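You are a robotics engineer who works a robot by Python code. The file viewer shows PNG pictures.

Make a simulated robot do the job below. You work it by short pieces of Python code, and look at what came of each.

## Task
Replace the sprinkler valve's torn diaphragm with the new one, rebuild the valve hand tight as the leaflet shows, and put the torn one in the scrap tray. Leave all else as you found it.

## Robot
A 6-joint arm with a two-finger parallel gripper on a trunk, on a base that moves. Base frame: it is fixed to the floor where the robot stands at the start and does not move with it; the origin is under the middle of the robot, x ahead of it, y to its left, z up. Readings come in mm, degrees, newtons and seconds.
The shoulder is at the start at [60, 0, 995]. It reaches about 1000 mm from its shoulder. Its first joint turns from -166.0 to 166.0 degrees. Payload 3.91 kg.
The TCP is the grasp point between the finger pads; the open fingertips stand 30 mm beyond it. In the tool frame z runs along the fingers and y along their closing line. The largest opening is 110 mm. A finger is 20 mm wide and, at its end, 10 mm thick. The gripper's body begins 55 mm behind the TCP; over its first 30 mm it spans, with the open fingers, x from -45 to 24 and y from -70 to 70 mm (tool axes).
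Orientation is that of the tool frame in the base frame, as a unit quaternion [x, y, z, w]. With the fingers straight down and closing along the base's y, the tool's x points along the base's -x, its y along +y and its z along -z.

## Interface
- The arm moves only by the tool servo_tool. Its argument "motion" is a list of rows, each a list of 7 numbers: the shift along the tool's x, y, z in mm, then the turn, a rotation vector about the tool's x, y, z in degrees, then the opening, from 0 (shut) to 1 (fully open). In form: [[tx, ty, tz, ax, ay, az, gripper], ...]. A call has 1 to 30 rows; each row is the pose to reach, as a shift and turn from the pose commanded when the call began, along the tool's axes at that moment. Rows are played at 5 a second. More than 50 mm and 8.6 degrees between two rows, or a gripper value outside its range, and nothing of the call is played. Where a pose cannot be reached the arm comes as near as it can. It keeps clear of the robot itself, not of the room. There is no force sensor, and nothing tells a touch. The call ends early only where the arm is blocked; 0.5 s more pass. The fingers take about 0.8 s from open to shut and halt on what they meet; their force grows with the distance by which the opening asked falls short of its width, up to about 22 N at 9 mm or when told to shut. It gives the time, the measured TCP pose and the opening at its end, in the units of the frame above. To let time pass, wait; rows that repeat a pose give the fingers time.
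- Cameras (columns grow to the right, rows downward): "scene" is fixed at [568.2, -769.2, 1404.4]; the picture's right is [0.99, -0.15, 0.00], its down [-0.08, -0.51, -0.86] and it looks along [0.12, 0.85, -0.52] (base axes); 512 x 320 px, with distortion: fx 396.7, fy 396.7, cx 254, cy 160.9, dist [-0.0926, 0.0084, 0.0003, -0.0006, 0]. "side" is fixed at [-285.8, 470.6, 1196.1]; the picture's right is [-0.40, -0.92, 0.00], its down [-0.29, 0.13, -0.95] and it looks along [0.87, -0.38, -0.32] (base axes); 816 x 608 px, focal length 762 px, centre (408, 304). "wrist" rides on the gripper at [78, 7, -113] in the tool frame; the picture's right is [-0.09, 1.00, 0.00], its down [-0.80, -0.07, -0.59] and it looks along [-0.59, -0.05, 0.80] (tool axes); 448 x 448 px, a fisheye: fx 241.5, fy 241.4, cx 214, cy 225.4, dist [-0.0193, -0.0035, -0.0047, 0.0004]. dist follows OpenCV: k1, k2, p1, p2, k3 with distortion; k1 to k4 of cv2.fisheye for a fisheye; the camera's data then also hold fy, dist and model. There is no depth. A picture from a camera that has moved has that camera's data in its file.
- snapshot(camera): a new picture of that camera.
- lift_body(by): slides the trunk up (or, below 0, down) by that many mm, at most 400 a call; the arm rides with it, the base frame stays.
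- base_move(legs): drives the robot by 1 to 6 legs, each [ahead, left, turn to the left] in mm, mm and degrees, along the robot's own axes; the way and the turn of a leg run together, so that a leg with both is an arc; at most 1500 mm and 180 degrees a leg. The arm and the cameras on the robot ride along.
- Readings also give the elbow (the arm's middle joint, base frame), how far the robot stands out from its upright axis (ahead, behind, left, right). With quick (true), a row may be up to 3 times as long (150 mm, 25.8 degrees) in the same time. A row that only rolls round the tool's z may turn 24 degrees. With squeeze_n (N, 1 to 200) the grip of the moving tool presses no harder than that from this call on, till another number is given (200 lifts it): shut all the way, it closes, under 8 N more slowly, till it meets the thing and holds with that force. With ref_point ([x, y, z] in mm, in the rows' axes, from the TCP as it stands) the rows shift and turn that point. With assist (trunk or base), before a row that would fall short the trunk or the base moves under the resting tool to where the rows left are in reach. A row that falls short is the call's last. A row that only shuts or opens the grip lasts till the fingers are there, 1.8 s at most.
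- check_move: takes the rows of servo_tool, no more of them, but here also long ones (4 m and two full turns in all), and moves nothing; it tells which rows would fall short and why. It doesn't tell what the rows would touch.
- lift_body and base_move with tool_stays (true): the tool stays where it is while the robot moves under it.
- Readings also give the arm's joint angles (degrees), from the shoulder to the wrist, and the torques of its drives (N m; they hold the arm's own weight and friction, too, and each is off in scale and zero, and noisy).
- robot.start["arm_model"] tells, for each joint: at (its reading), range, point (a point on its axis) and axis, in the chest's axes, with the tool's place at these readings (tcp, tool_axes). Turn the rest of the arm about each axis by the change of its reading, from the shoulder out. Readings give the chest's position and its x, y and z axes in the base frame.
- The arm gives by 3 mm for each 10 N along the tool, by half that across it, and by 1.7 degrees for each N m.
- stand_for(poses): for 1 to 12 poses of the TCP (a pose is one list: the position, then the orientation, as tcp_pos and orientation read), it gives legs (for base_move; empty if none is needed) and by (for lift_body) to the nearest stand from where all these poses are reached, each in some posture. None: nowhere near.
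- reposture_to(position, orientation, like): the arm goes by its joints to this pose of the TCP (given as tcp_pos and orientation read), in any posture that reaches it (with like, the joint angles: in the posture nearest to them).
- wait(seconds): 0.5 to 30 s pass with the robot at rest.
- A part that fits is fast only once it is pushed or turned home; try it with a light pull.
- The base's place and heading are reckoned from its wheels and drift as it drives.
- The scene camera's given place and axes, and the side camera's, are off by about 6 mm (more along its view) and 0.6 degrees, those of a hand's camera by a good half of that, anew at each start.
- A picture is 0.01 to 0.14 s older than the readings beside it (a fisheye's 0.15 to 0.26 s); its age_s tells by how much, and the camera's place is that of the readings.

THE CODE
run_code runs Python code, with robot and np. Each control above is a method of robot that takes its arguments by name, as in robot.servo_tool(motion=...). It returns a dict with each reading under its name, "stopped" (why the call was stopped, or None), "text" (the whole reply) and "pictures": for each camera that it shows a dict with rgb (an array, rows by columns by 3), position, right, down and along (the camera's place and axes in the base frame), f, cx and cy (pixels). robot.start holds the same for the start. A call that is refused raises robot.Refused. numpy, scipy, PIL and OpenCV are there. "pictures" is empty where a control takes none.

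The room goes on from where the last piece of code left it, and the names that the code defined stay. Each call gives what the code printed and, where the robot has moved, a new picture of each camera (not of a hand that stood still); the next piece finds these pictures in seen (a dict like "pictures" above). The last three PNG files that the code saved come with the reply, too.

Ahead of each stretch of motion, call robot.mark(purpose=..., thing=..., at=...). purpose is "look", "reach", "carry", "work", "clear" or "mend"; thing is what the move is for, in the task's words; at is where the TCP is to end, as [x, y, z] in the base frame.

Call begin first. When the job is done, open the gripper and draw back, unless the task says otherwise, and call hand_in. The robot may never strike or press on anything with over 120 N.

Request:
begin()

```text
The code runs in /workdir/runs/start0.
time: 0.0
tcp_pos: [410.0, -281.3, 986.9]
orientation: [0.0, 1.0, 0.0, -0.001]
gripper_width: 110.1
joint angles: [30.5, 26.4, 0.0, 90.9, 0.0, 62.6, -30.5]
joint torques: [-0.38, -12.67, -0.62, -7.55, -1.23, 0.06, -0.06]
elbow: [184.6, -73.2, 1404.8]
trunk travel left (down, up): [-410.0, 130.0]
robot x, y, heading: [0.5, -0.8, -0.3]
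stands out: [498.0, 280.0, 280.0, 352.0]
chest position: [-0.4, -0.5, 993.9]
chest axes: [[1.0, 0.0, -0.0007], [0.0, 1.0, 0.0008], [0.0007, -0.0008, 1.0]]
at 0 s; pictures: scene, wrist, side
```

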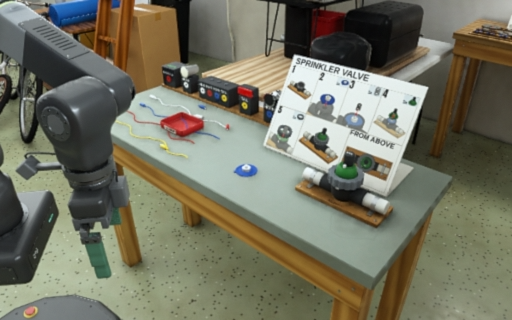

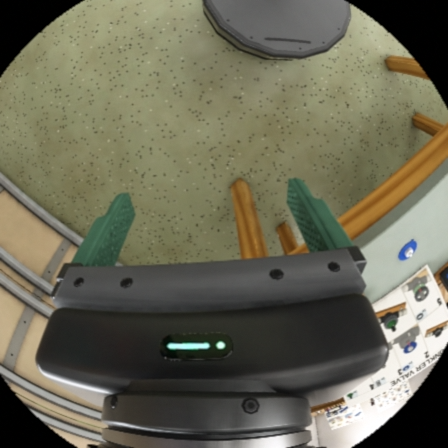

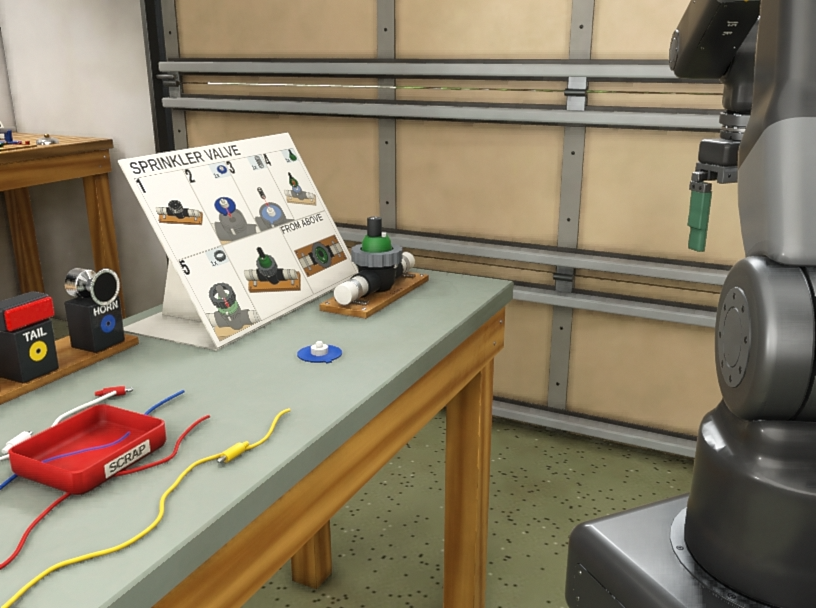

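```python
import cv2, json
from PIL import Image
print(robot.start.keys())
print(robot.start['text'])
print(robot.start['arm_model'])
P=robot.start['pictures']
for k,v in P.items():
    print(k,{a:b for a,b in v.items() if a!='rgb'})
def crop(rgb,box,s,name):
    im=Image.fromarray(rgb).crop(box)
    im=im.resize((int(im.width*s),int(im.height*s)),Image.LANCZOS); im.save(name)
crop(P['side']['rgb'],(110,120,440,380),4,'a.png')
crop(P['scene']['rgb'],(220,40,460,240),5,'b.png')
```

```text
dict_keys(['stopped', 'text', 'time', 'tcp_pos', 'orientation', 'gripper_width', 'joint angles', 'joint torques', 'elbow', 'trunk travel left (down, up)', 'robot x, y, heading', 'stands out', 'chest position', 'chest axes', 'pictures', 'arm_model'])
time: 0.0
tcp_pos: [410.0, -281.3, 986.9]
orientation: [0.0, 1.0, 0.0, -0.001]
gripper_width: 110.1
joint angles: [30.5, 26.4, 0.0, 90.9, 0.0, 62.6, -30.5]
joint torques: [-0.38, -12.67, -0.62, -7.55, -1.23, 0.06, -0.06]
elbow: [184.6, -73.2, 1404.8]
trunk travel left (down, up): [-410.0, 130.0]
robot x, y, heading: [0.5, -0.8, -0.3]
stands out: [498.0, 280.0, 280.0, 352.0]
chest position: [-0.4, -0.5, 993.9]
chest axes: [[1.0, 0.0, -0.0007], [0.0, 1.0, 0.0008], [0.0007, -0.0008, 1.0]]
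{'at': [30.53, 26.42, 0.0, 90.93, 0.0, 62.64, -30.53], 'range': [[-164.0, 164.0], [-84.0, 118.0], [0.0, 0.0], [2.0, 152.0], [-164.0, 164.0], [-115.0, 115.0], [-172.0, 172.0]], 'point': [[59.5, 0.6, -179.8], [59.3, 0.8, 0.2], [108.7, -28.3, 115.7], [185.3, -73.4, 407.6], [253.7, -113.7, 310.4], [408.0, -280.3, 198.1], [408.1, -280.4, 128.1]], 'axis': [[0.0007, -0.0008, -1.0], [0.508, 0.8614, -0.0003], [0.0, 0.0, 0.0], [0.508, 0.8614, -0.0003], [0.7653, -0.4515, -0.4587], [0.508, 0.8614, -0.0004], [0.0007, -0.0009, -1.0]], 'slides': [False, False, False, False, False, False, False], 'tcp': [408.1, -280.5, -6.9], 'tool_axes': [[-1.0, 0.0, -0.0007], [0.0, 1.0, -0.0009], [0.0007, -0.0009, -1.0]]}
scene {'position': array([ 568.2, -769.2, 1404.4]), 'right': array([ 0.9894, -0.1453,  0.    ]), 'down': array([-0.0753, -0.513 , -0.8551]), 'along': array([ 0.1242,  0.846 , -0.5185]), 'f': 396.7, 'cx': 254.0, 'cy': 160.9, 'fy': 396.7, 'dist': array([-0.0926,  0.0084,  0.0003, -0.0006,  0.    ]), 'model': 'radial', 'age_s': 0.043}
wrist {'position': array([ 332.5, -274.5, 1100.3]), 'right': array([8.87e-02, 9.96e-01, 1.00e-04]), 'down': array([ 0.8016, -0.0715,  0.5936]), 'along': array([ 0.5912, -0.0526, -0.8048]), 'f': 241.5, 'cx': 214.0, 'cy': 225.4, 'fy': 241.4, 'dist': array([-0.0193, -0.0035, -0.0047,  0.0004]), 'model': 'fisheye', 'age_s': 0.248}
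side {'position': array([-285.8,  470.6, 1196.1]), 'right': array([-0.3997, -0.9166,  0.    ]), 'down': array([-0.29  ,  0.1265, -0.9486]), 'along': array([ 0.8696, -0.3792, -0.3164]), 'f': 762.2, 'cx': 408.0, 'cy': 304.0, 'age_s': 0.052}
at 0 s; pictures: a.png, b.png
```

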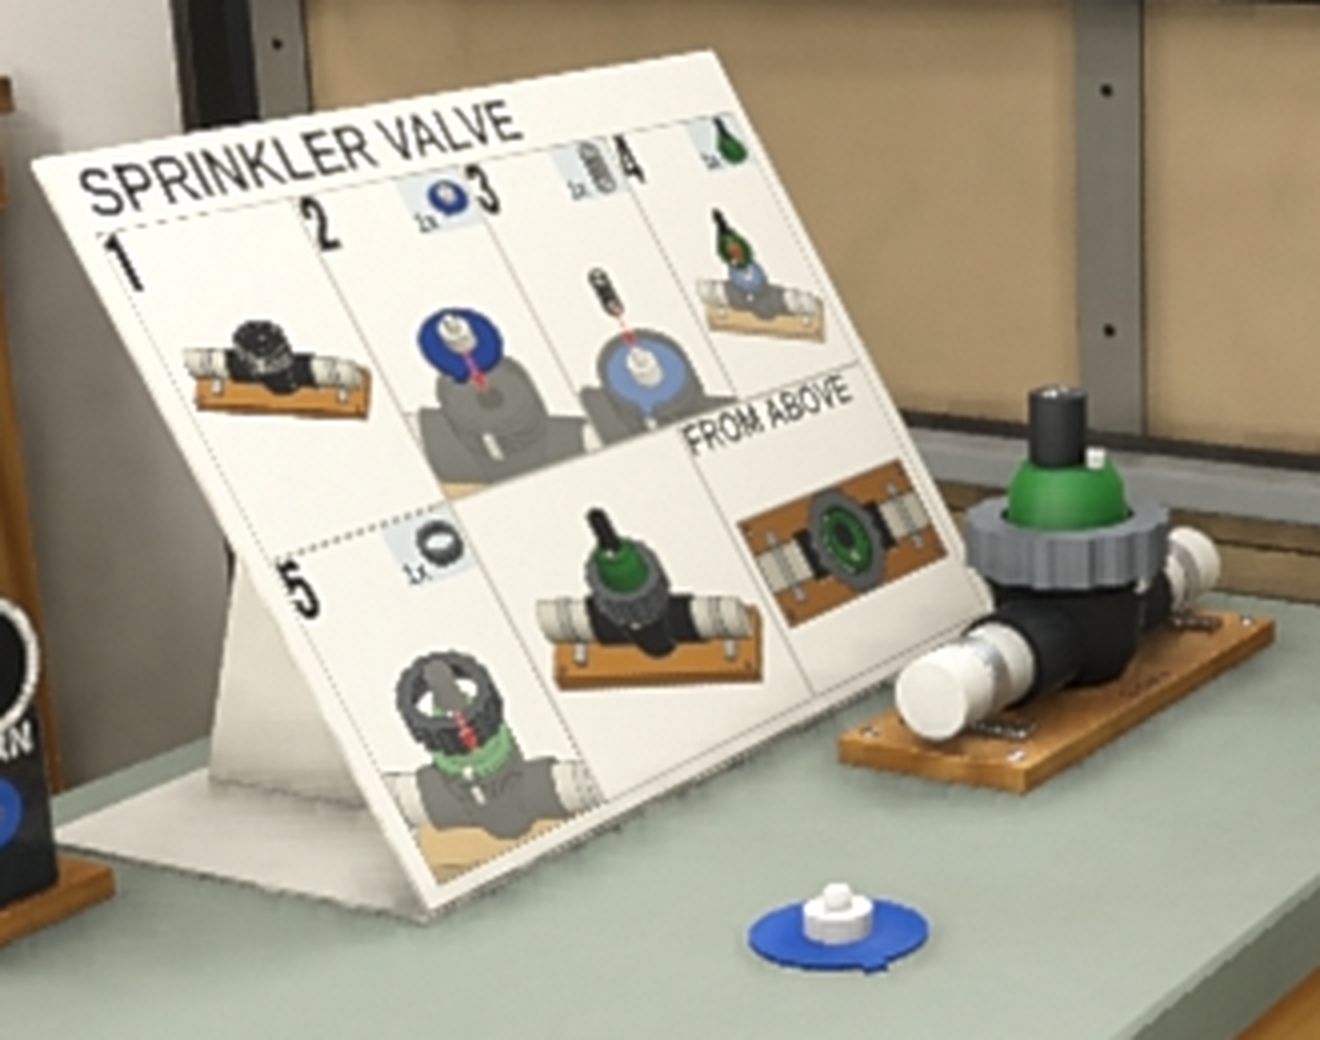

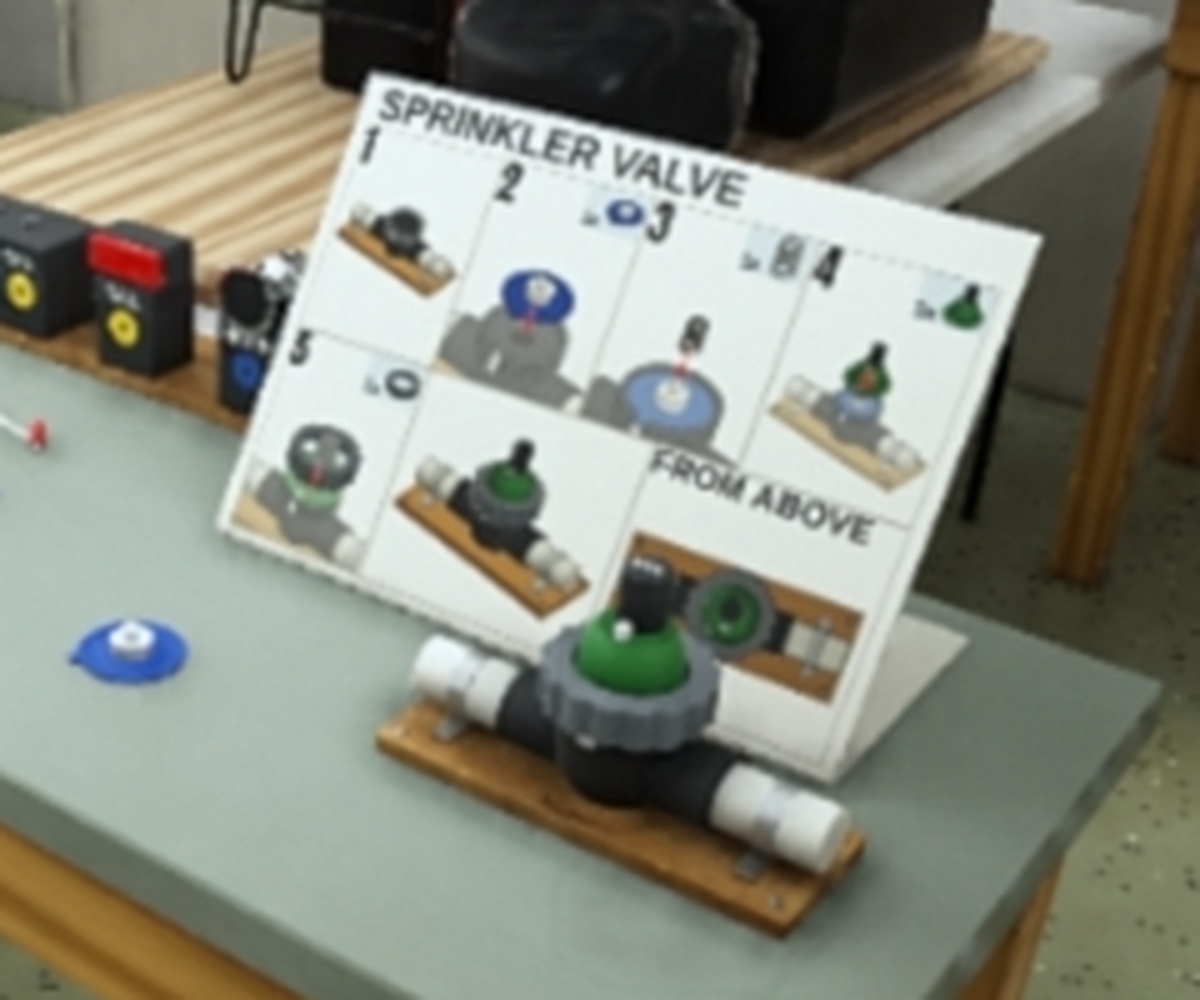

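```python
from scipy.spatial.transform import Rotation as Rot
from scipy.optimize import least_squares
def ray(c,uv):
    uv=np.array(uv,float).reshape(-1,1,2)
    K=np.array([[c['f'],0,c['cx']],[0,c.get('fy',c['f']),c['cy']],[0,0,1]])
    if c.get('model')=='fisheye':
        n=cv2.fisheye.undistortPoints(uv,K,np.array(c['dist'],float)).reshape(-1,2)
    elif 'dist' in c:
        n=cv2.undistortPoints(uv,K,np.array(c['dist'],float)).reshape(-1,2)
    else:
        n=(uv.reshape(-1,2)-[c['cx'],c['cy']])/c['f']
    d=n[:,:1]*c['right']+n[:,1:]*c['down']+c['along']
    d/=np.linalg.norm(d,axis=1,keepdims=True)
    return d[0] if len(d)==1 else d
def proj(c,X):
    X=np.array(X,float).reshape(-1,3)-c['position']
    Xc=np.stack([X@c['right'],X@c['down'],X@c['along']],1)
    K=np.array([[c['f'],0,c['cx']],[0,c.get('fy',c['f']),c['cy']],[0,0,1]])
    if c.get('model')=='fisheye':
        r=np.hypot(Xc[:,0],Xc[:,1]); th=np.arctan2(r,Xc[:,2]); k=c['dist']
        td=th*(1+k[0]*th**2+k[1]*th**4+k[2]*th**6+k[3]*th**8)
        uv=np.stack([K[0,0]*td*Xc[:,0]/r+K[0,2],K[1,1]*td*Xc[:,1]/r+K[1,2]],1)
    else:
        uv=cv2.projectPoints(Xc,np.zeros(3),np.zeros(3),K,np.array(c.get('dist',np.zeros(5)),float))[0].reshape(-1,2)
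    return uv[0] if len(uv)==1 else uv
def tri(*obs):
    A=np.zeros((3,3));b=np.zeros(3)
    for c,uv in obs:
        d=ray(c,uv);M=np.eye(3)-np.outer(d,d);A+=M;b+=M@c['position']
    X=np.linalg.solve(A,b)
    return X.round(1),[round(float(np.linalg.norm(np.cross(X-c['position'],ray(c,uv)))),1) for c,uv in obs]
def onz(c,uv,z):
    d=ray(c,uv); 
    if d.ndim==1: return c['position']+d*(z-c['position'][2])/d[2]
    return c['position']+d*((z-c['position'][2])/d[:,2])[:,None]
def avg(cam,n=8):
    L=[robot.snapshot(camera=cam)['pictures'][cam] for i in range(n)]
    c=dict(L[0]); c['rgb']=np.mean([l['rgb'].astype(float) for l in L],0).round().astype(np.uint8); return c
def gcrop(c,box,s,name,step=10,pts=None,gamma=1.0):
    rgb=c['rgb'] if isinstance(c,dict) else c
    x0,y0,x1,y1=box
    im=rgb[y0:y1,x0:x1].astype(np.float32)
    if gamma!=1: im=255*(im/255)**gamma
    im=cv2.resize(im,None,fx=s,fy=s,interpolation=cv2.INTER_CUBIC).clip(0,255).astype(np.uint8)
    im=np.ascontiguousarray(im)
    for x in range((x0//step+1)*step,x1,step):
        X=int((x-x0+.5)*s); cv2.line(im,(X,0),(X,8),(255,255,0),1); cv2.putText(im,str(x),(X-12,20),0,0.4,(255,255,0),1)
    for y in range((y0//step+1)*step,y1,step):
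        Y=int((y-y0+.5)*s); cv2.line(im,(0,Y),(8,Y),(255,255,0),1); cv2.putText(im,str(y),(10,Y+4),0,0.4,(255,255,0),1)
    if pts is not None:
        for p in np.array(pts).reshape(-1,2):
            cv2.circle(im,(int((p[0]-x0+.5)*s),int((p[1]-y0+.5)*s)),1,(255,0,255),-1)
    Image.fromarray(im).save(name)
S0=avg('scene');D0=avg('side')
gcrop(D0,(290,200,440,375),7,'a.png')
gcrop(S0,(225,140,405,235),7,'b.png')
print(np.abs(S0['rgb'].astype(float)-P['scene']['rgb']).mean())
```

```text
0.608563232421875
at 0 s; pictures: a.png, b.png
```

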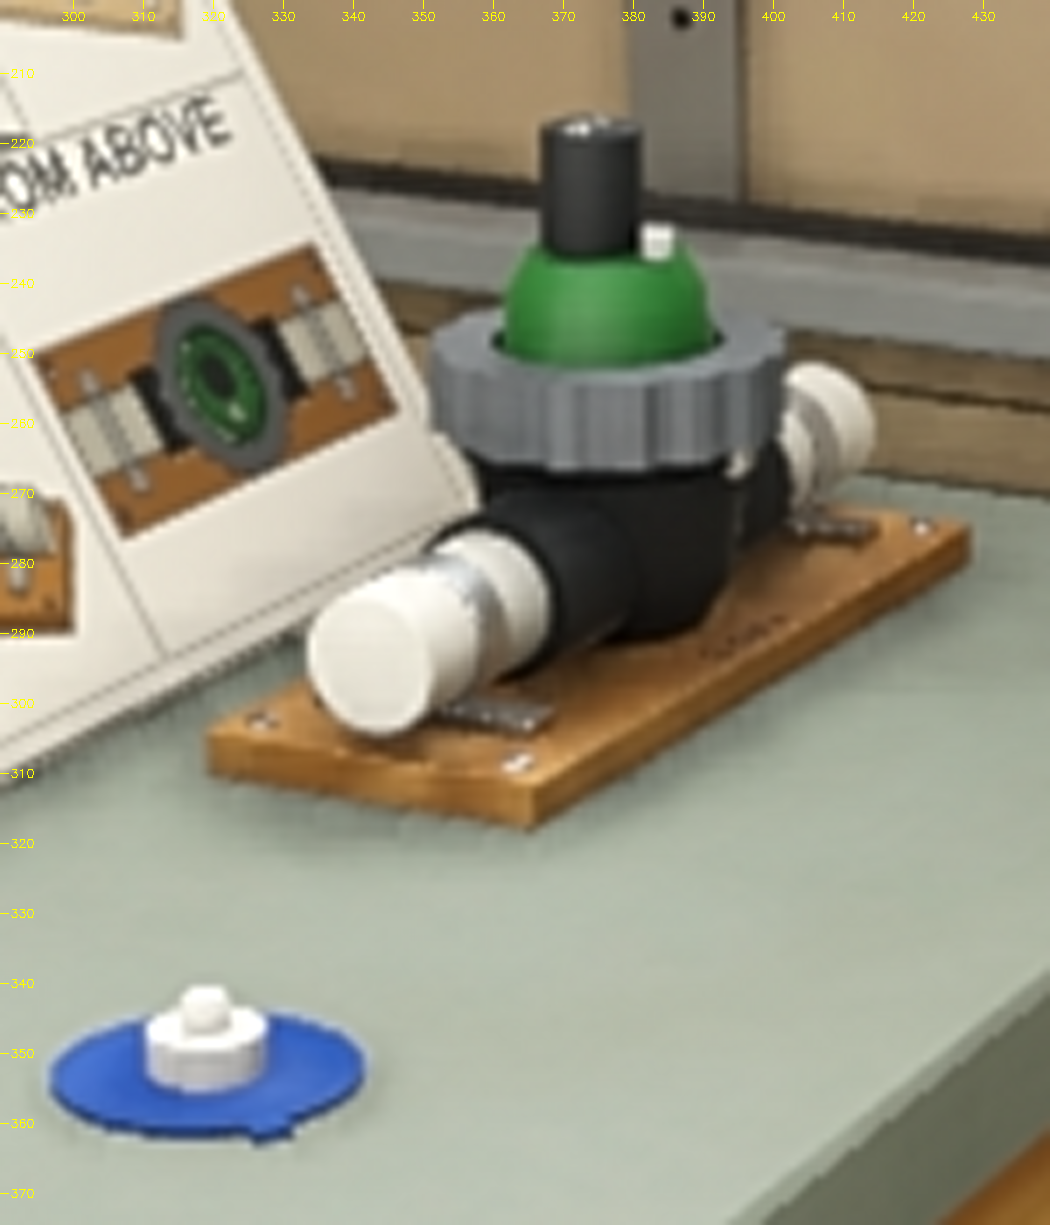

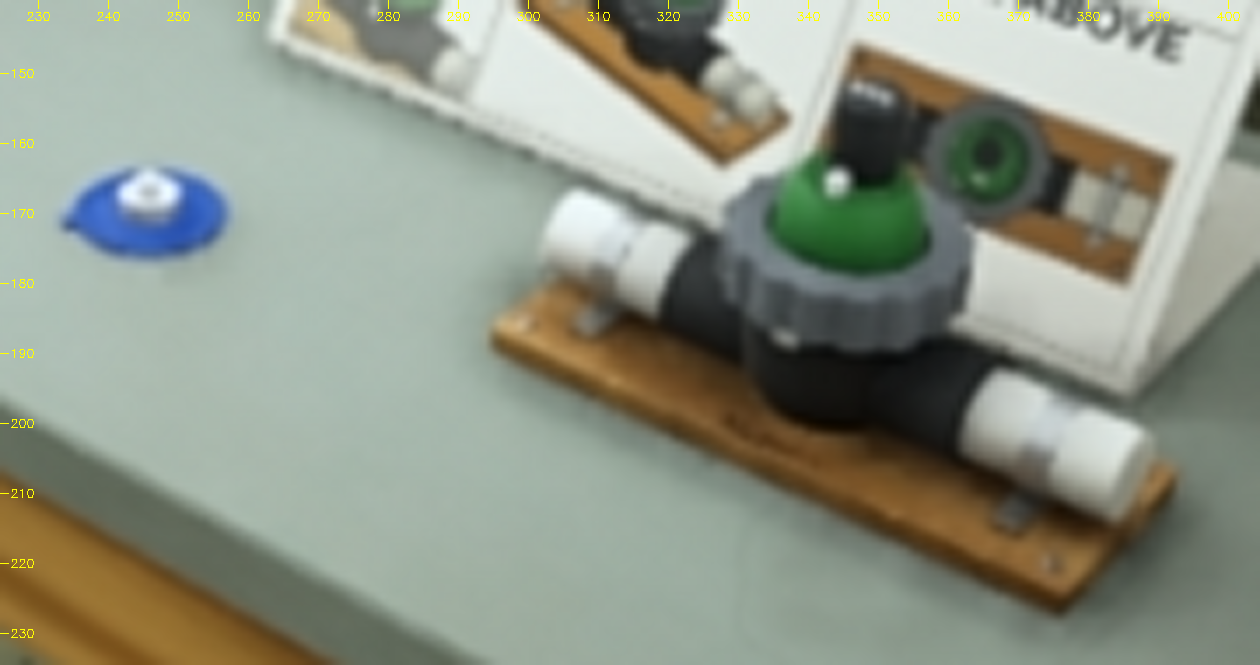

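```python
pairs={'soltop':((349,153),(374,217.7)),'bleed':((344.2,165),(383.5,232.5)),'diapin':((245.8,165.5),(319,341.5)),
'diatab':((234,171.3),(328.5,361.5)),'screwNL':((299.3,185.6),(363.5,308.5)),'screwNR':((375,220),(421.3,275)),
'cornerNLtop':((294.7,187),(365.5,312)),'cornerNLbot':((294.7,189.5),(365.3,318)),'cornerNRtop':((376,225),(428,274.7)),'cornerNRbot':((376,227.5),(428,280)),
'mark':((336.5,188),(395,266)),
'leafBL':((263,145.5),(217,348.5)),'leafTL':((294.5,54.5),(118,160)),'leafTR':((428.5,87),(288,132.5))}
for k,(a,b) in pairs.items(): print(k,tri((S0,a),(D0,b)))
gcrop(D0,(0,380,320,608),4,'a.png',20)
gcrop(S0,(100,60,300,200),6,'b.png')
gcrop(D0,(110,120,370,360),5,'c.png',20)
```

```text
soltop (array([914.1,  11.8, 925.5]), [2.0, 2.0])
bleed (array([ 9.008e+02, -3.000e-01,  9.007e+02]), [1.4, 1.4])
diapin (array([684.4, 184.8, 806. ]), [0.4, 0.4])
diatab (array([649.6, 183.2, 789.5]), [1.4, 1.4])
screwNL (array([812.9,  70.8, 800.5]), [1.4, 1.4])
screwNR (array([956.2, -96.5, 799.9]), [2.5, 2.5])
cornerNLtop (array([800.9,  71.4, 797.6]), [0.6, 0.6])
cornerNLbot (array([801.4,  72.3, 788. ]), [1.3, 1.3])
cornerNRtop (array([ 953.9, -110.2,  798.2]), [0.9, 0.9])
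cornerNRbot (array([ 955.2, -110. ,  788.6]), [2.2, 2.2])
mark (array([883.2, -13.9, 844.3]), [1.4, 1.4])
leafBL (array([755.8, 316.2, 791.7]), [2.0, 2.0])
leafTL (array([ 868.4,  413. , 1051.5]), [2.6, 2.6])
leafTR (array([1142.4,   94.6, 1051.6]), [3.0, 3.0])
at 0 s; pictures: a.png, b.png, c.png
```

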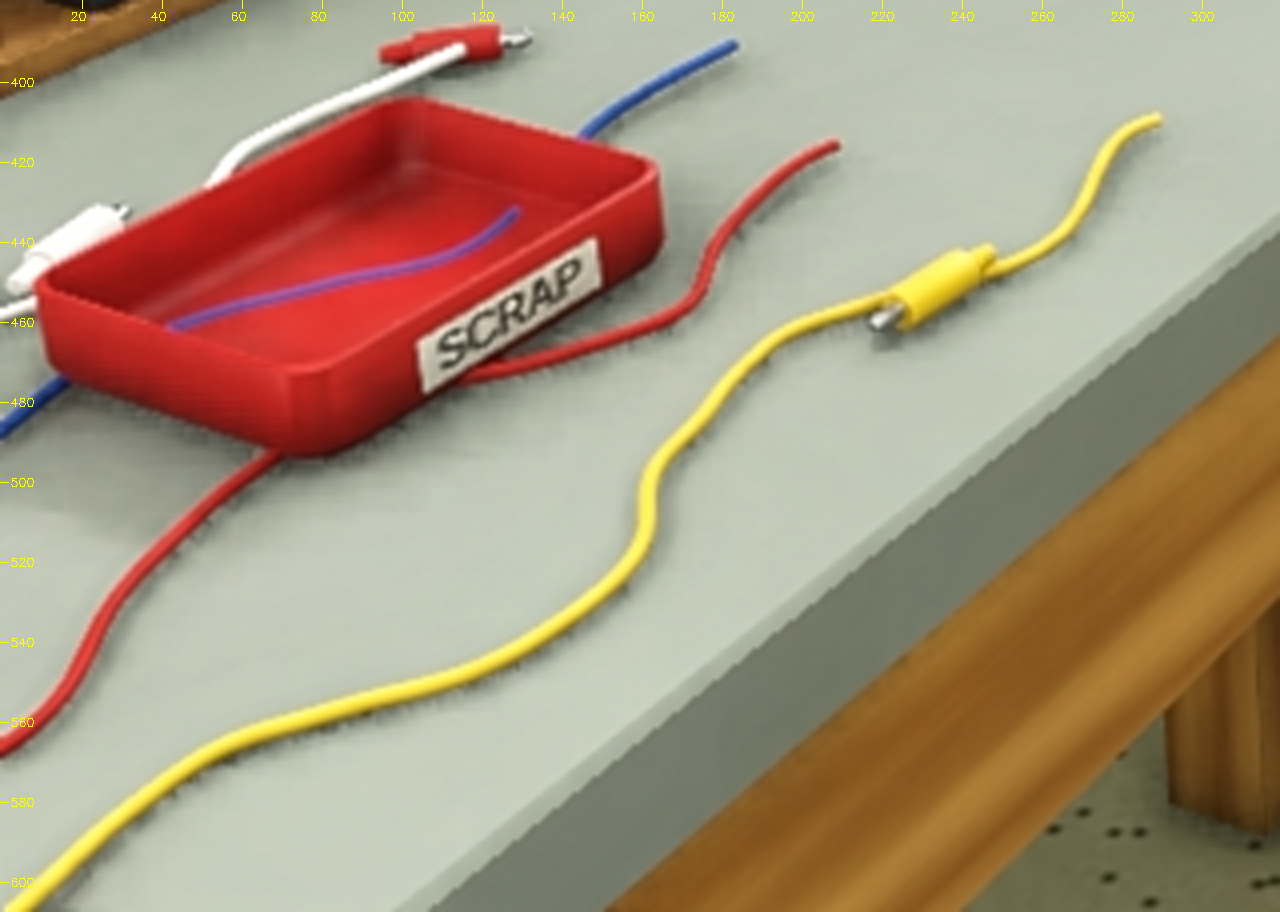

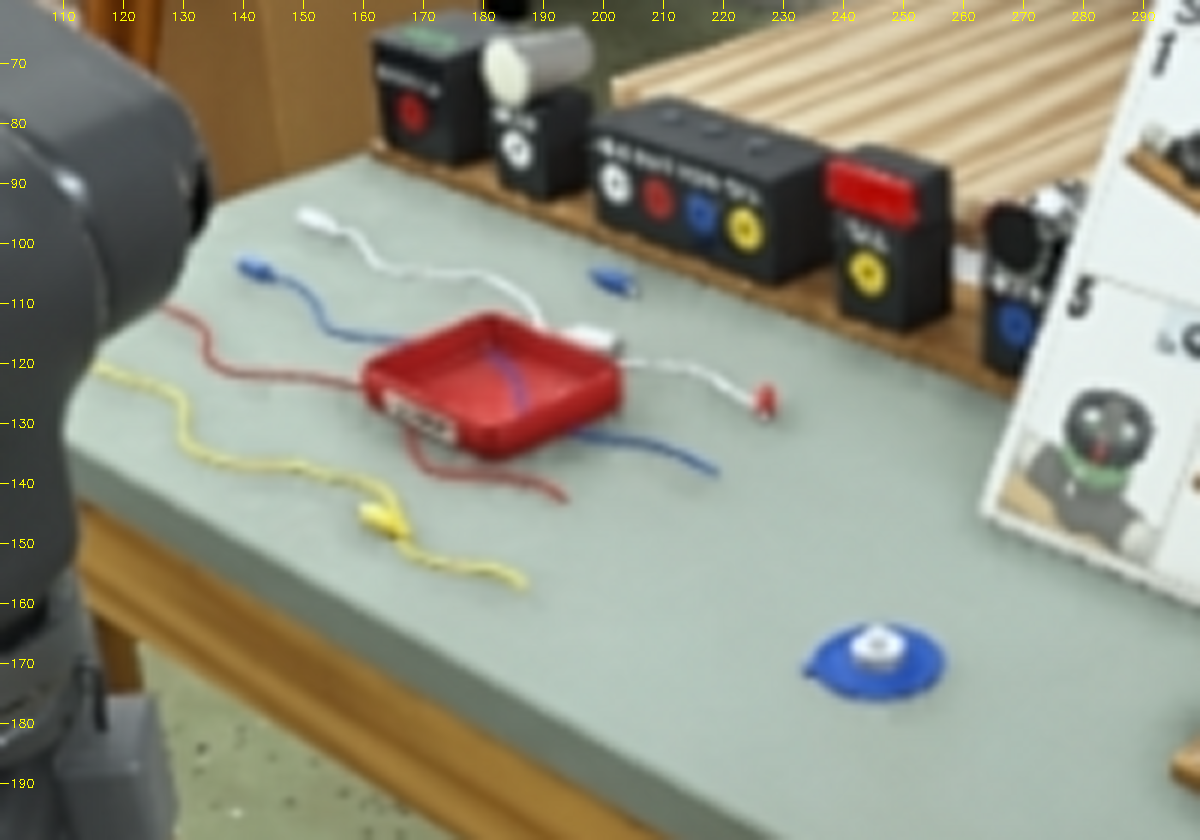

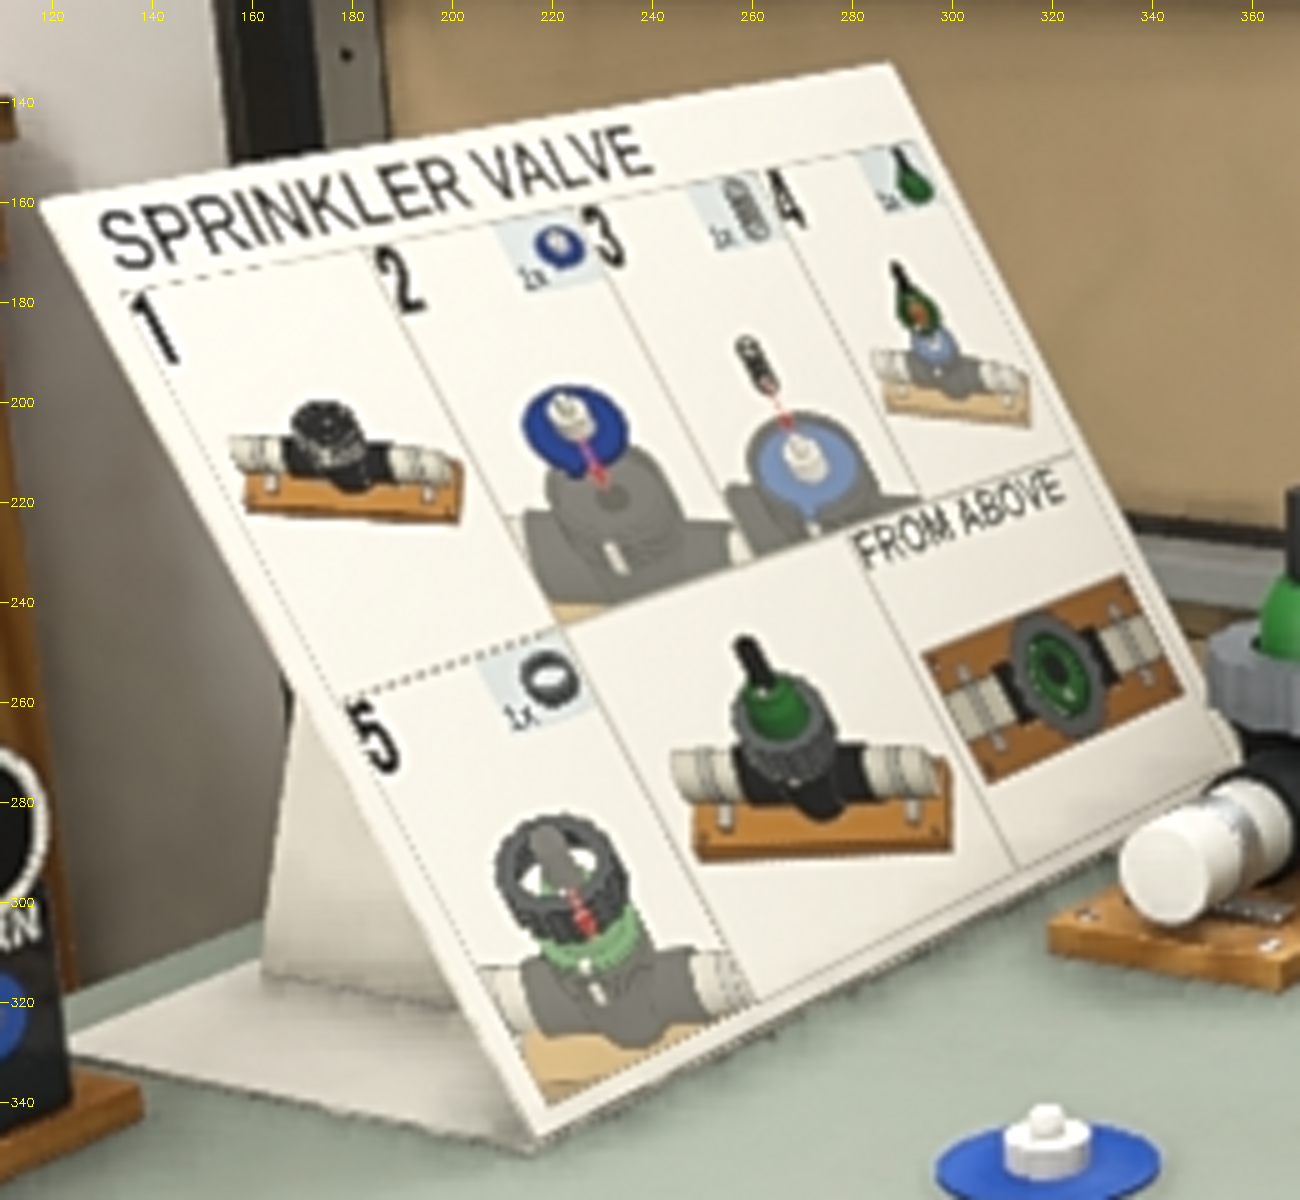

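```python
ZT=788
def ortho(c,z,x0,x1,y0,y1,s,name=None,grid=50):
    # picture: right = -y, up = +x
    ys=np.arange(y1,y0,-1/s); xs=np.arange(x1,x0,-1/s)
    Y,X=np.meshgrid(ys,xs)
    uv=proj(c,np.stack([X.ravel(),Y.ravel(),np.full(X.size,z)],1)).astype(np.float32).reshape(*X.shape,2)
    im=cv2.remap(c['rgb'],uv[...,0],uv[...,1],cv2.INTER_CUBIC)
    im=np.ascontiguousarray(im)
    if grid:
        for x in np.arange(np.ceil(x0/grid)*grid,x1,grid):
            r=int((x1-x)*s); cv2.line(im,(0,r),(12,r),(255,255,0),1); cv2.putText(im,str(int(x)),(14,r+4),0,0.4,(255,255,0),1)
            for y in np.arange(np.ceil(y0/grid)*grid,y1,grid):
                cv2.circle(im,(int((y1-y)*s),r),1,(255,0,255),-1)
        for y in np.arange(np.ceil(y0/grid)*grid,y1,grid):
            q=int((y1-y)*s); cv2.line(im,(q,0),(q,12),(255,255,0),1); cv2.putText(im,str(int(y)),(q-12,24),0,0.4,(255,255,0),1)
    if name: Image.fromarray(im).save(name)
    return im
ortho(S0,ZT,150,1350,-350,900,0.9,'a.png');ortho(D0,ZT,150,1350,-350,900,0.9,'b.png')
for k,(a,b) in {'trayNL':((160,122),(76,472)),'trayNR':((182,130.5),(163,420)),'trayFR':((203,122),(101,404)),'trayFL':((181,112),(9,450)),'tablecorner':((372,278),(513,282))}.items(): print(k,tri((S0,a),(D0,b)))
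print(onz(D0,[(100,605),(319,442),(513,282)],ZT))
```

```text
trayNL (array([426.5, 504.7, 812.3]), [1.8, 1.8])
trayNR (array([502.8, 416.7, 815.4]), [0.2, 0.2])
trayFR (array([574. , 476.1, 813.7]), [0.5, 0.5])
trayFL (array([497.6, 566.4, 815.3]), [0.6, 0.6])
tablecorner (array([ 886.9, -253.6,  785.6]), [1.6, 1.6])
[[ 255.52464824  494.90138576  788.        ]
 [ 436.32206473  262.20824553  788.        ]
 [ 876.15793045 -248.28640666  788.        ]]
at 0 s; pictures: a.png, b.png
```

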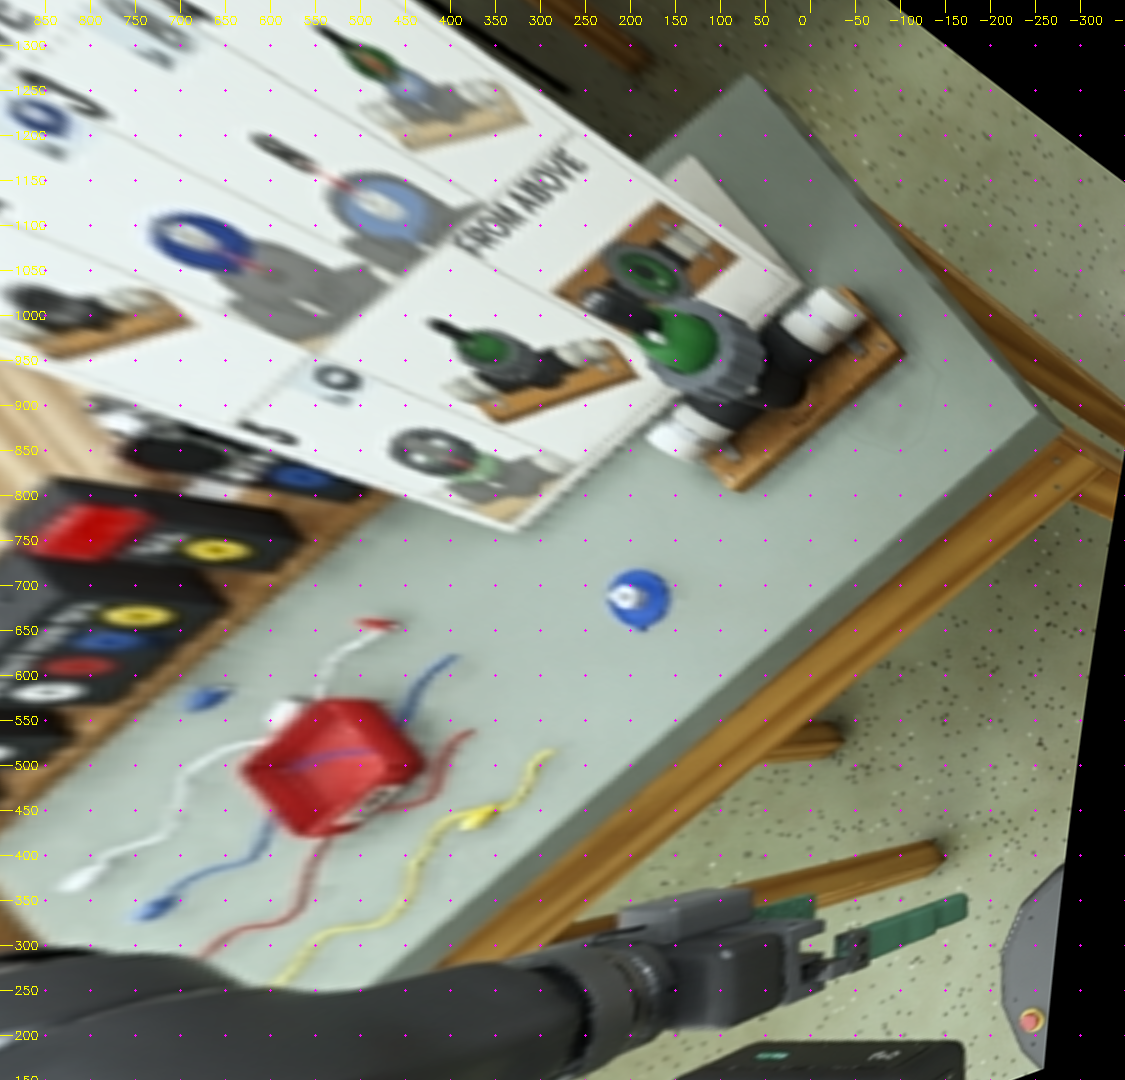

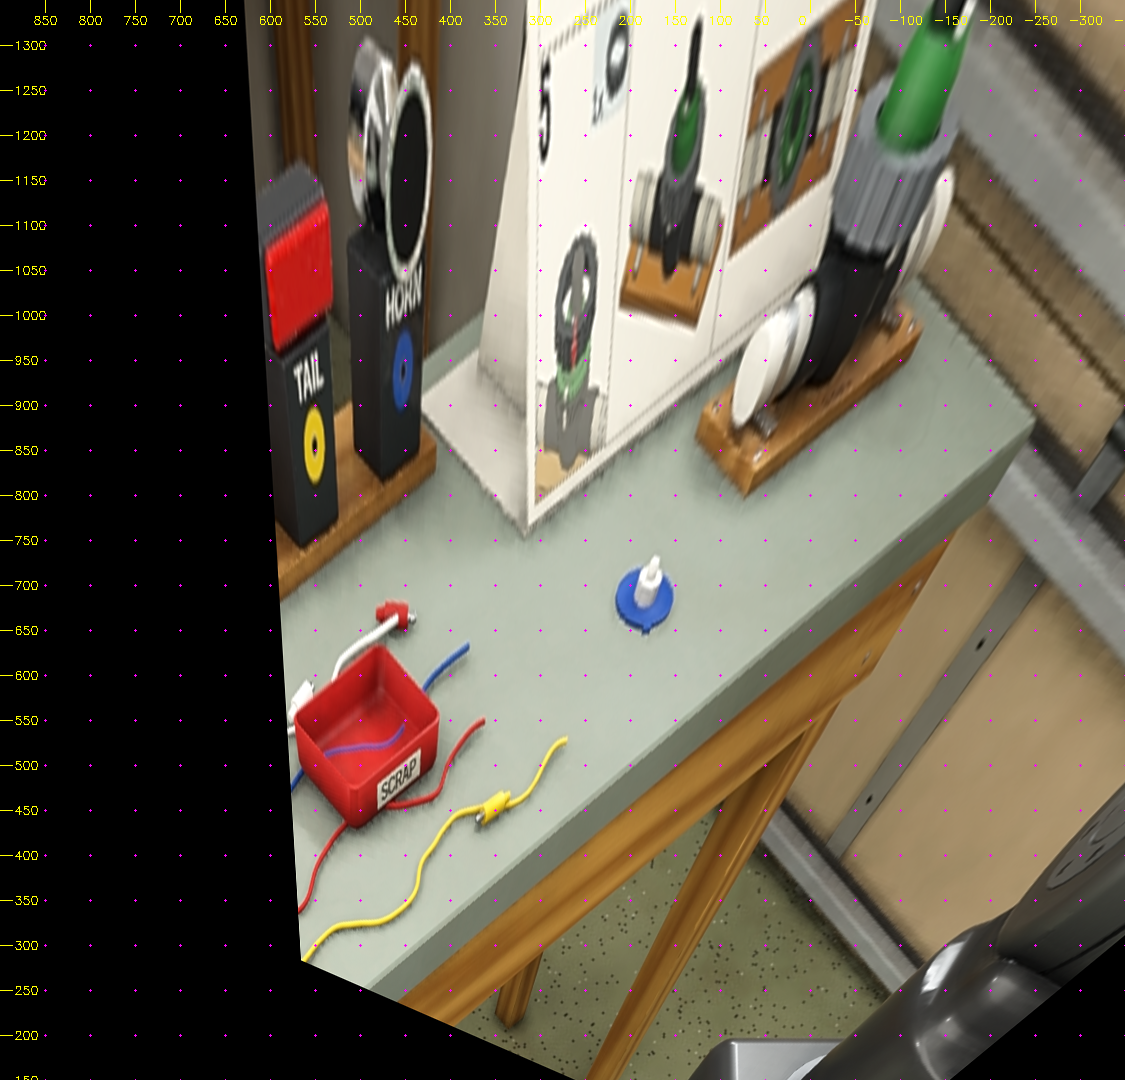

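```python
BL=np.array([755.8,316.2,791.7]);TL=np.array([868.4,413.,1051.5]);TR=np.array([1142.4,94.6,1051.6])
def leaf(c,name,s=3):
    W=np.linalg.norm(TR-TL);H=np.linalg.norm(BL-TL)
    U,V=np.meshgrid(np.arange(0,W,1/s)/W,np.arange(0,H,1/s)/H)
    X=TL+U[...,None]*(TR-TL)+V[...,None]*(BL-TL)
    uv=proj(c,X.reshape(-1,3)).astype(np.float32).reshape(*U.shape,2)
    Image.fromarray(cv2.remap(c['rgb'],uv[...,0],uv[...,1],cv2.INTER_CUBIC)).save(name)
leaf(D0,'a.png');leaf(S0,'b.png')
# overlay a ring model
def circ(cx,cy,z,r,n=60):
    a=np.linspace(0,2*np.pi,n,endpoint=False); return np.stack([cx+r*np.cos(a),cy+r*np.sin(a),np.full(n,z)],1)
print(tri((S0,(345.7,173)),(D0,(376.3,249))))
def Rdown(yaw):
    return Rot.from_euler('z',yaw,degrees=True)*Rot.from_quat([0,1,0,0])
pts=np.vstack([circ(910,8,872,44),circ(910,8,850,44),circ(912,10,925,12)])
gcrop(D0,(330,200,430,300),9,'c.png',pts=proj(D0,pts))
```

```text
(array([911.7,   9.2, 870.3]), [1.6, 1.6])
at 0 s; pictures: a.png, b.png, c.png
```

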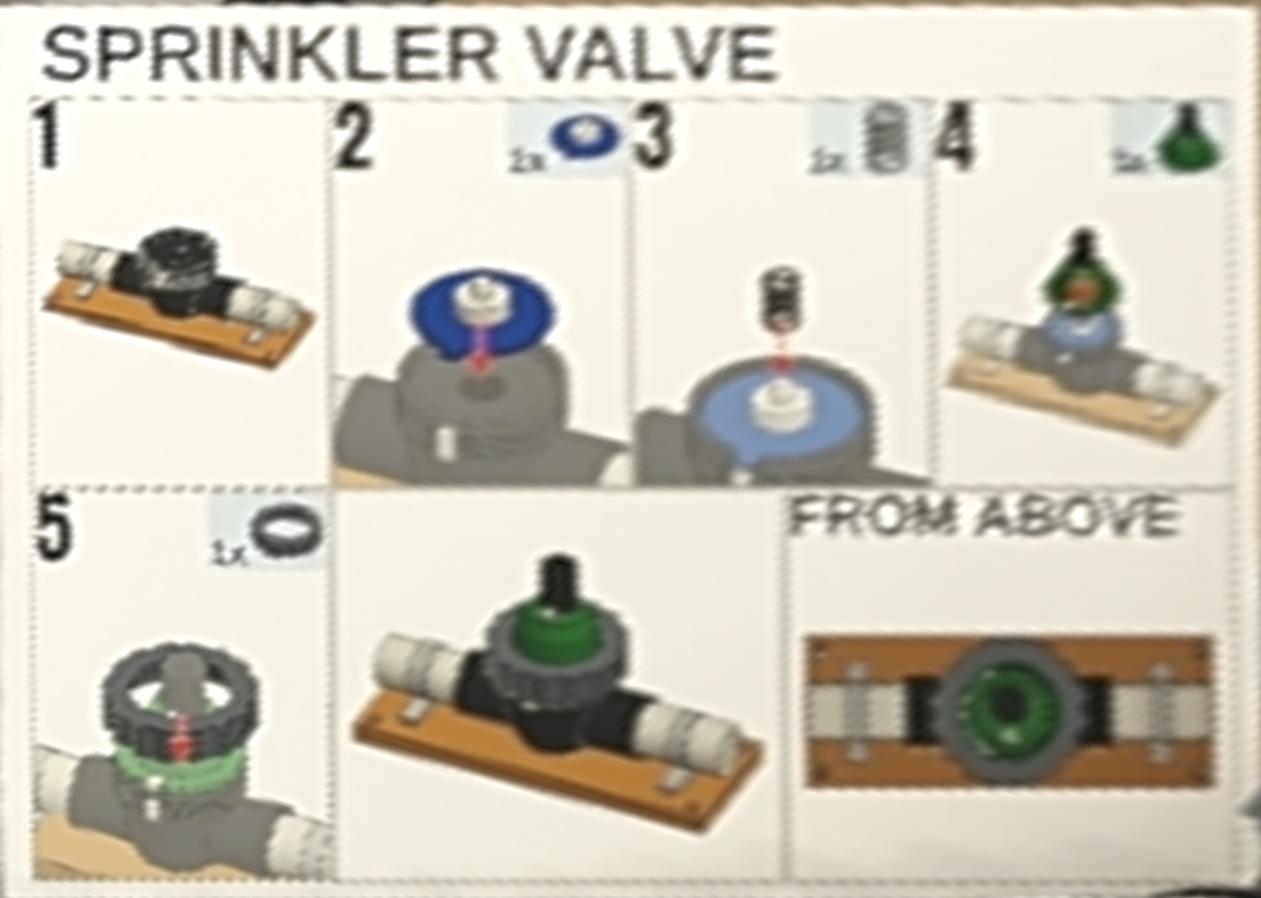

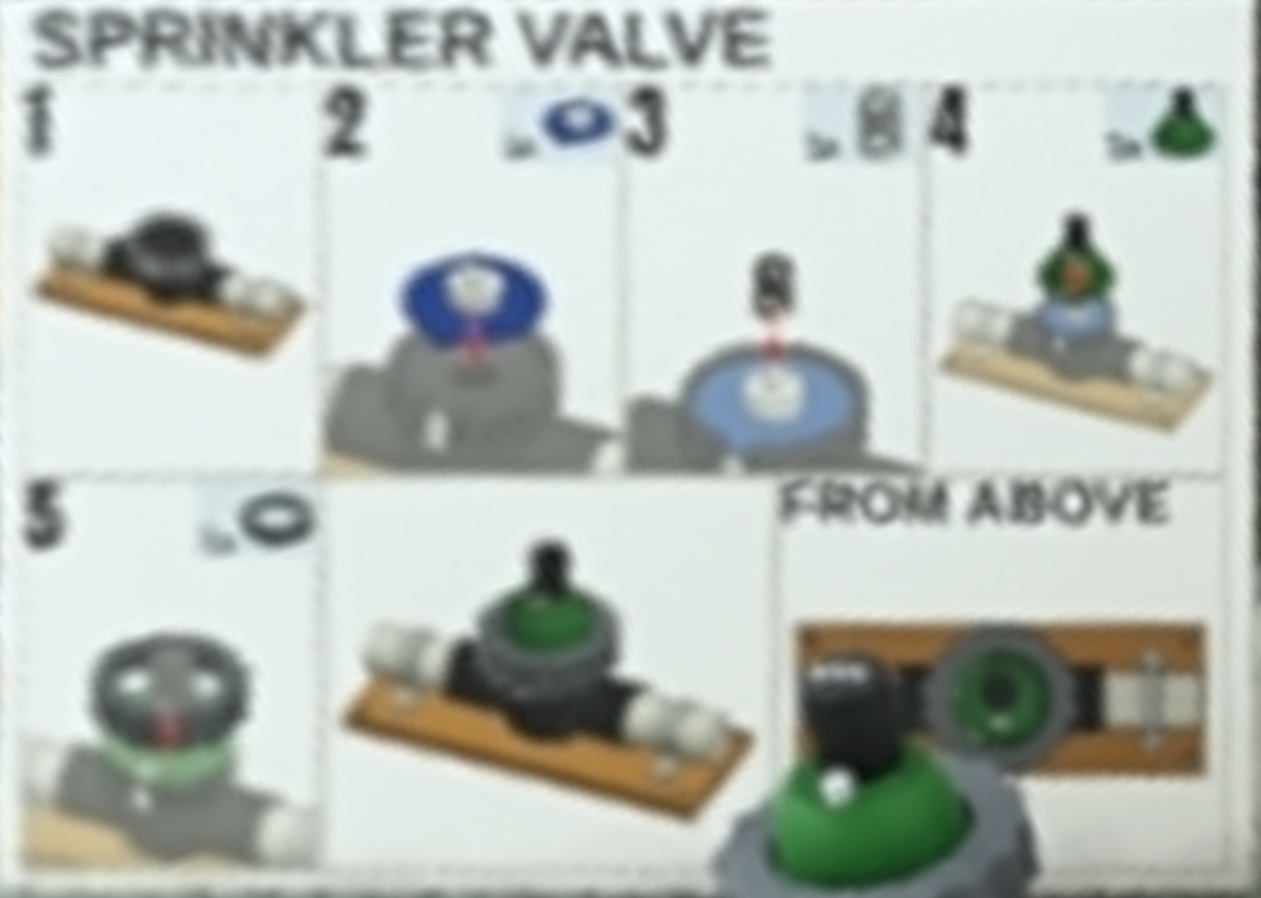

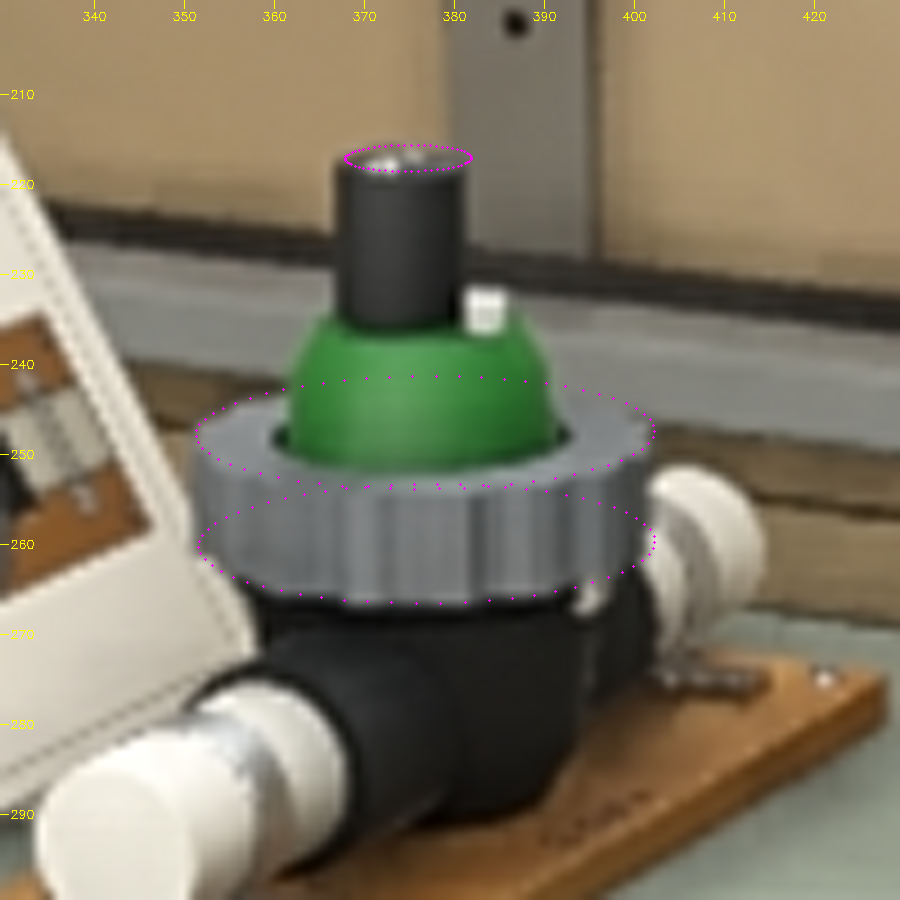

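```python
robot.mark(purpose="reach",thing="valve's ring",at=[910,8,880])
r=robot.base_move(legs=[[218,-177,40]])
print(r['text'])
```

```text
time: 2.3
tcp_pos: [739.2, -45.6, 986.3]
orientation: [-0.338, 0.941, 0.0, -0.001]
gripper_width: 110.1
joint angles: [30.5, 26.4, 0.0, 90.9, 0.0, 62.7, -30.5]
joint torques: [0.54, -12.09, -0.69, -7.6, -1.07, 0.15, -0.1]
elbow: [434.7, -26.6, 1400.1]
trunk travel left (down, up): [-410.0, 130.0]
robot x, y, heading: [244.8, -86.8, 39.6]
stands out: [498.0, 280.0, 280.0, 352.0]
chest position: [245.6, -89.8, 995.2]
chest axes: [[0.7716, 0.6361, -0.0003], [-0.6361, 0.7716, 0.0006], [0.0006, -0.0003, 1.0]]
at 2 s; pictures: scene, wrist, side
```

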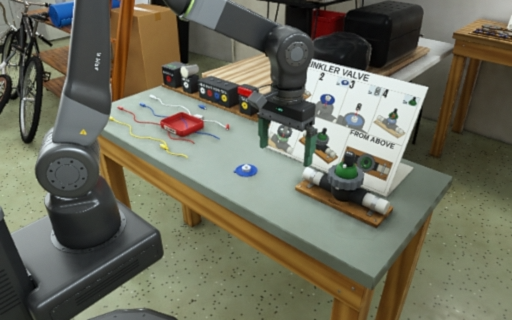

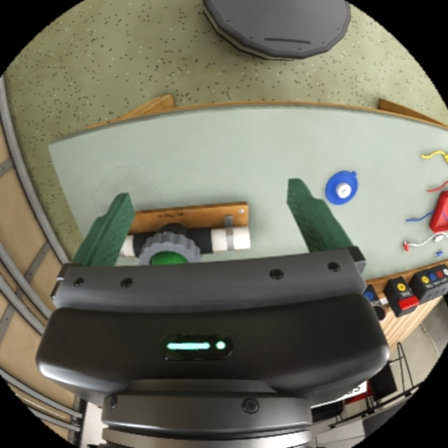

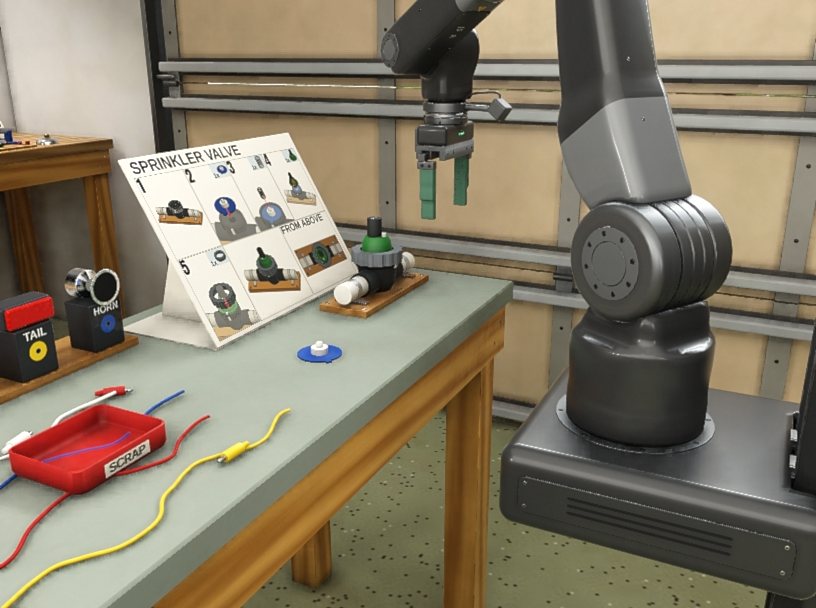

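```python
last=r
CMD={'p':np.array(r['tcp_pos'],float),'R':Rot.from_quat(r['orientation']),'g':1.0,'yaw':39.55}
def yaw_of(q):
    y=Rot.from_quat(q).apply([0,1,0]); return np.degrees(np.arctan2(-y[0],y[1]))
CMD['yaw']=yaw_of(r['orientation'])
def rows_for(poses):
    R0=CMD['R'];p0=CMD['p'];rows=[];prev=np.zeros(3)
    for p,R,g in poses:
        t=R0.inv().apply(np.array(p)-p0); rv=(R0.inv()*R).as_rotvec(degrees=True)
        n=np.linalg.norm(rv)
        if n>1e-6:
            alt=rv*(1-360/n)
            if np.linalg.norm(alt-prev)<np.linalg.norm(rv-prev): rv=alt
        prev=rv
        rows.append([*map(float,t),*map(float,rv),float(np.clip(g,0,1))])
    return rows
def show(r):
    q=r['orientation']; z=Rot.from_quat(q).apply([0,0,1])
    print('t',r['time'],'tcp',r['tcp_pos'],'cmd',CMD['p'].round(1),'yaw %.1f cmd %.1f'%(yaw_of(q),CMD['yaw']),'z',z.round(3),'w',r['gripper_width'],'stop',r['stopped'])
    print('   q',r['joint angles'],'tau',r['joint torques'])
def play(poses,yaw_end,**kw):
    global last
    r=robot.servo_tool(motion=rows_for(poses),**kw)
    CMD['p']=np.array(poses[-1][0],float);CMD['R']=poses[-1][1];CMD['g']=poses[-1][2];CMD['yaw']=yaw_end
    last=r; show(r)
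    if r['stopped']: print(r['text'])
    return r
def path(way,step=40,astep=8.3):
    # way: list of (pos,yaw,g[,step]) ; straight down tool
    p=CMD['p'].copy();y=CMD['yaw'];g=CMD['g'];out=[]
    for w in way:
        p1=np.array(w[0],float);y1=w[1];g1=w[2];st=w[3] if len(w)>3 else step
        d=np.linalg.norm(p1-p)
        n=max(1,int(np.ceil(d/st-1e-9)),int(np.ceil(abs(y1-y)/(astep if d>1e-6 else 23.5))))
        for i in range(1,n+1):
            f=i/n; out.append((p+f*(p1-p),Rdown(y+f*(y1-y)),g+f*(g1-g)))
        p,y,g=p1,y1,g1
    return out,y
def go(way,step=40,astep=8.3,**kw):
    poses,y=path(way,step,astep); assert len(poses)<=30,len(poses)
    return play(poses,y,**kw)
def chk(way,step=40):
    poses,y=path(way,step); print(len(poses),robot.check_move(motion=rows_for(poses))['text'])
WV=[]
def wshot(n=4):
    c=avg('wrist',n); c['tcp']=np.array(last['tcp_pos']); c['q']=np.array(last['orientation']); WV.append(c); return c
W1=wshot();S1=avg('scene');D1=avg('side')
print({k:v for k,v in W1.items() if k!='rgb'})
gcrop(W1,(100,160,380,290),4.5,'a.png')
gcrop(D1,(400,100,520,230),8,'b.png')
gcrop(S1,(240,80,340,170),10,'c.png')
```

```text
{'position': array([ 676.2,  -88. , 1100. ]), 'right': array([-0.5655,  0.8247,  0.0009]), 'down': array([0.664 , 0.4547, 0.5936]), 'along': array([ 0.4891,  0.3363, -0.8048]), 'f': 241.5, 'cx': 214.0, 'cy': 225.4, 'fy': 241.4, 'dist': array([-0.0193, -0.0035, -0.0047,  0.0004]), 'model': 'fisheye', 'age_s': 0.236, 'tcp': array([739.2, -45.6, 986.3]), 'q': array([-0.338,  0.941,  0.   , -0.001])}
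at 2 s; pictures: a.png, b.png, c.png
```

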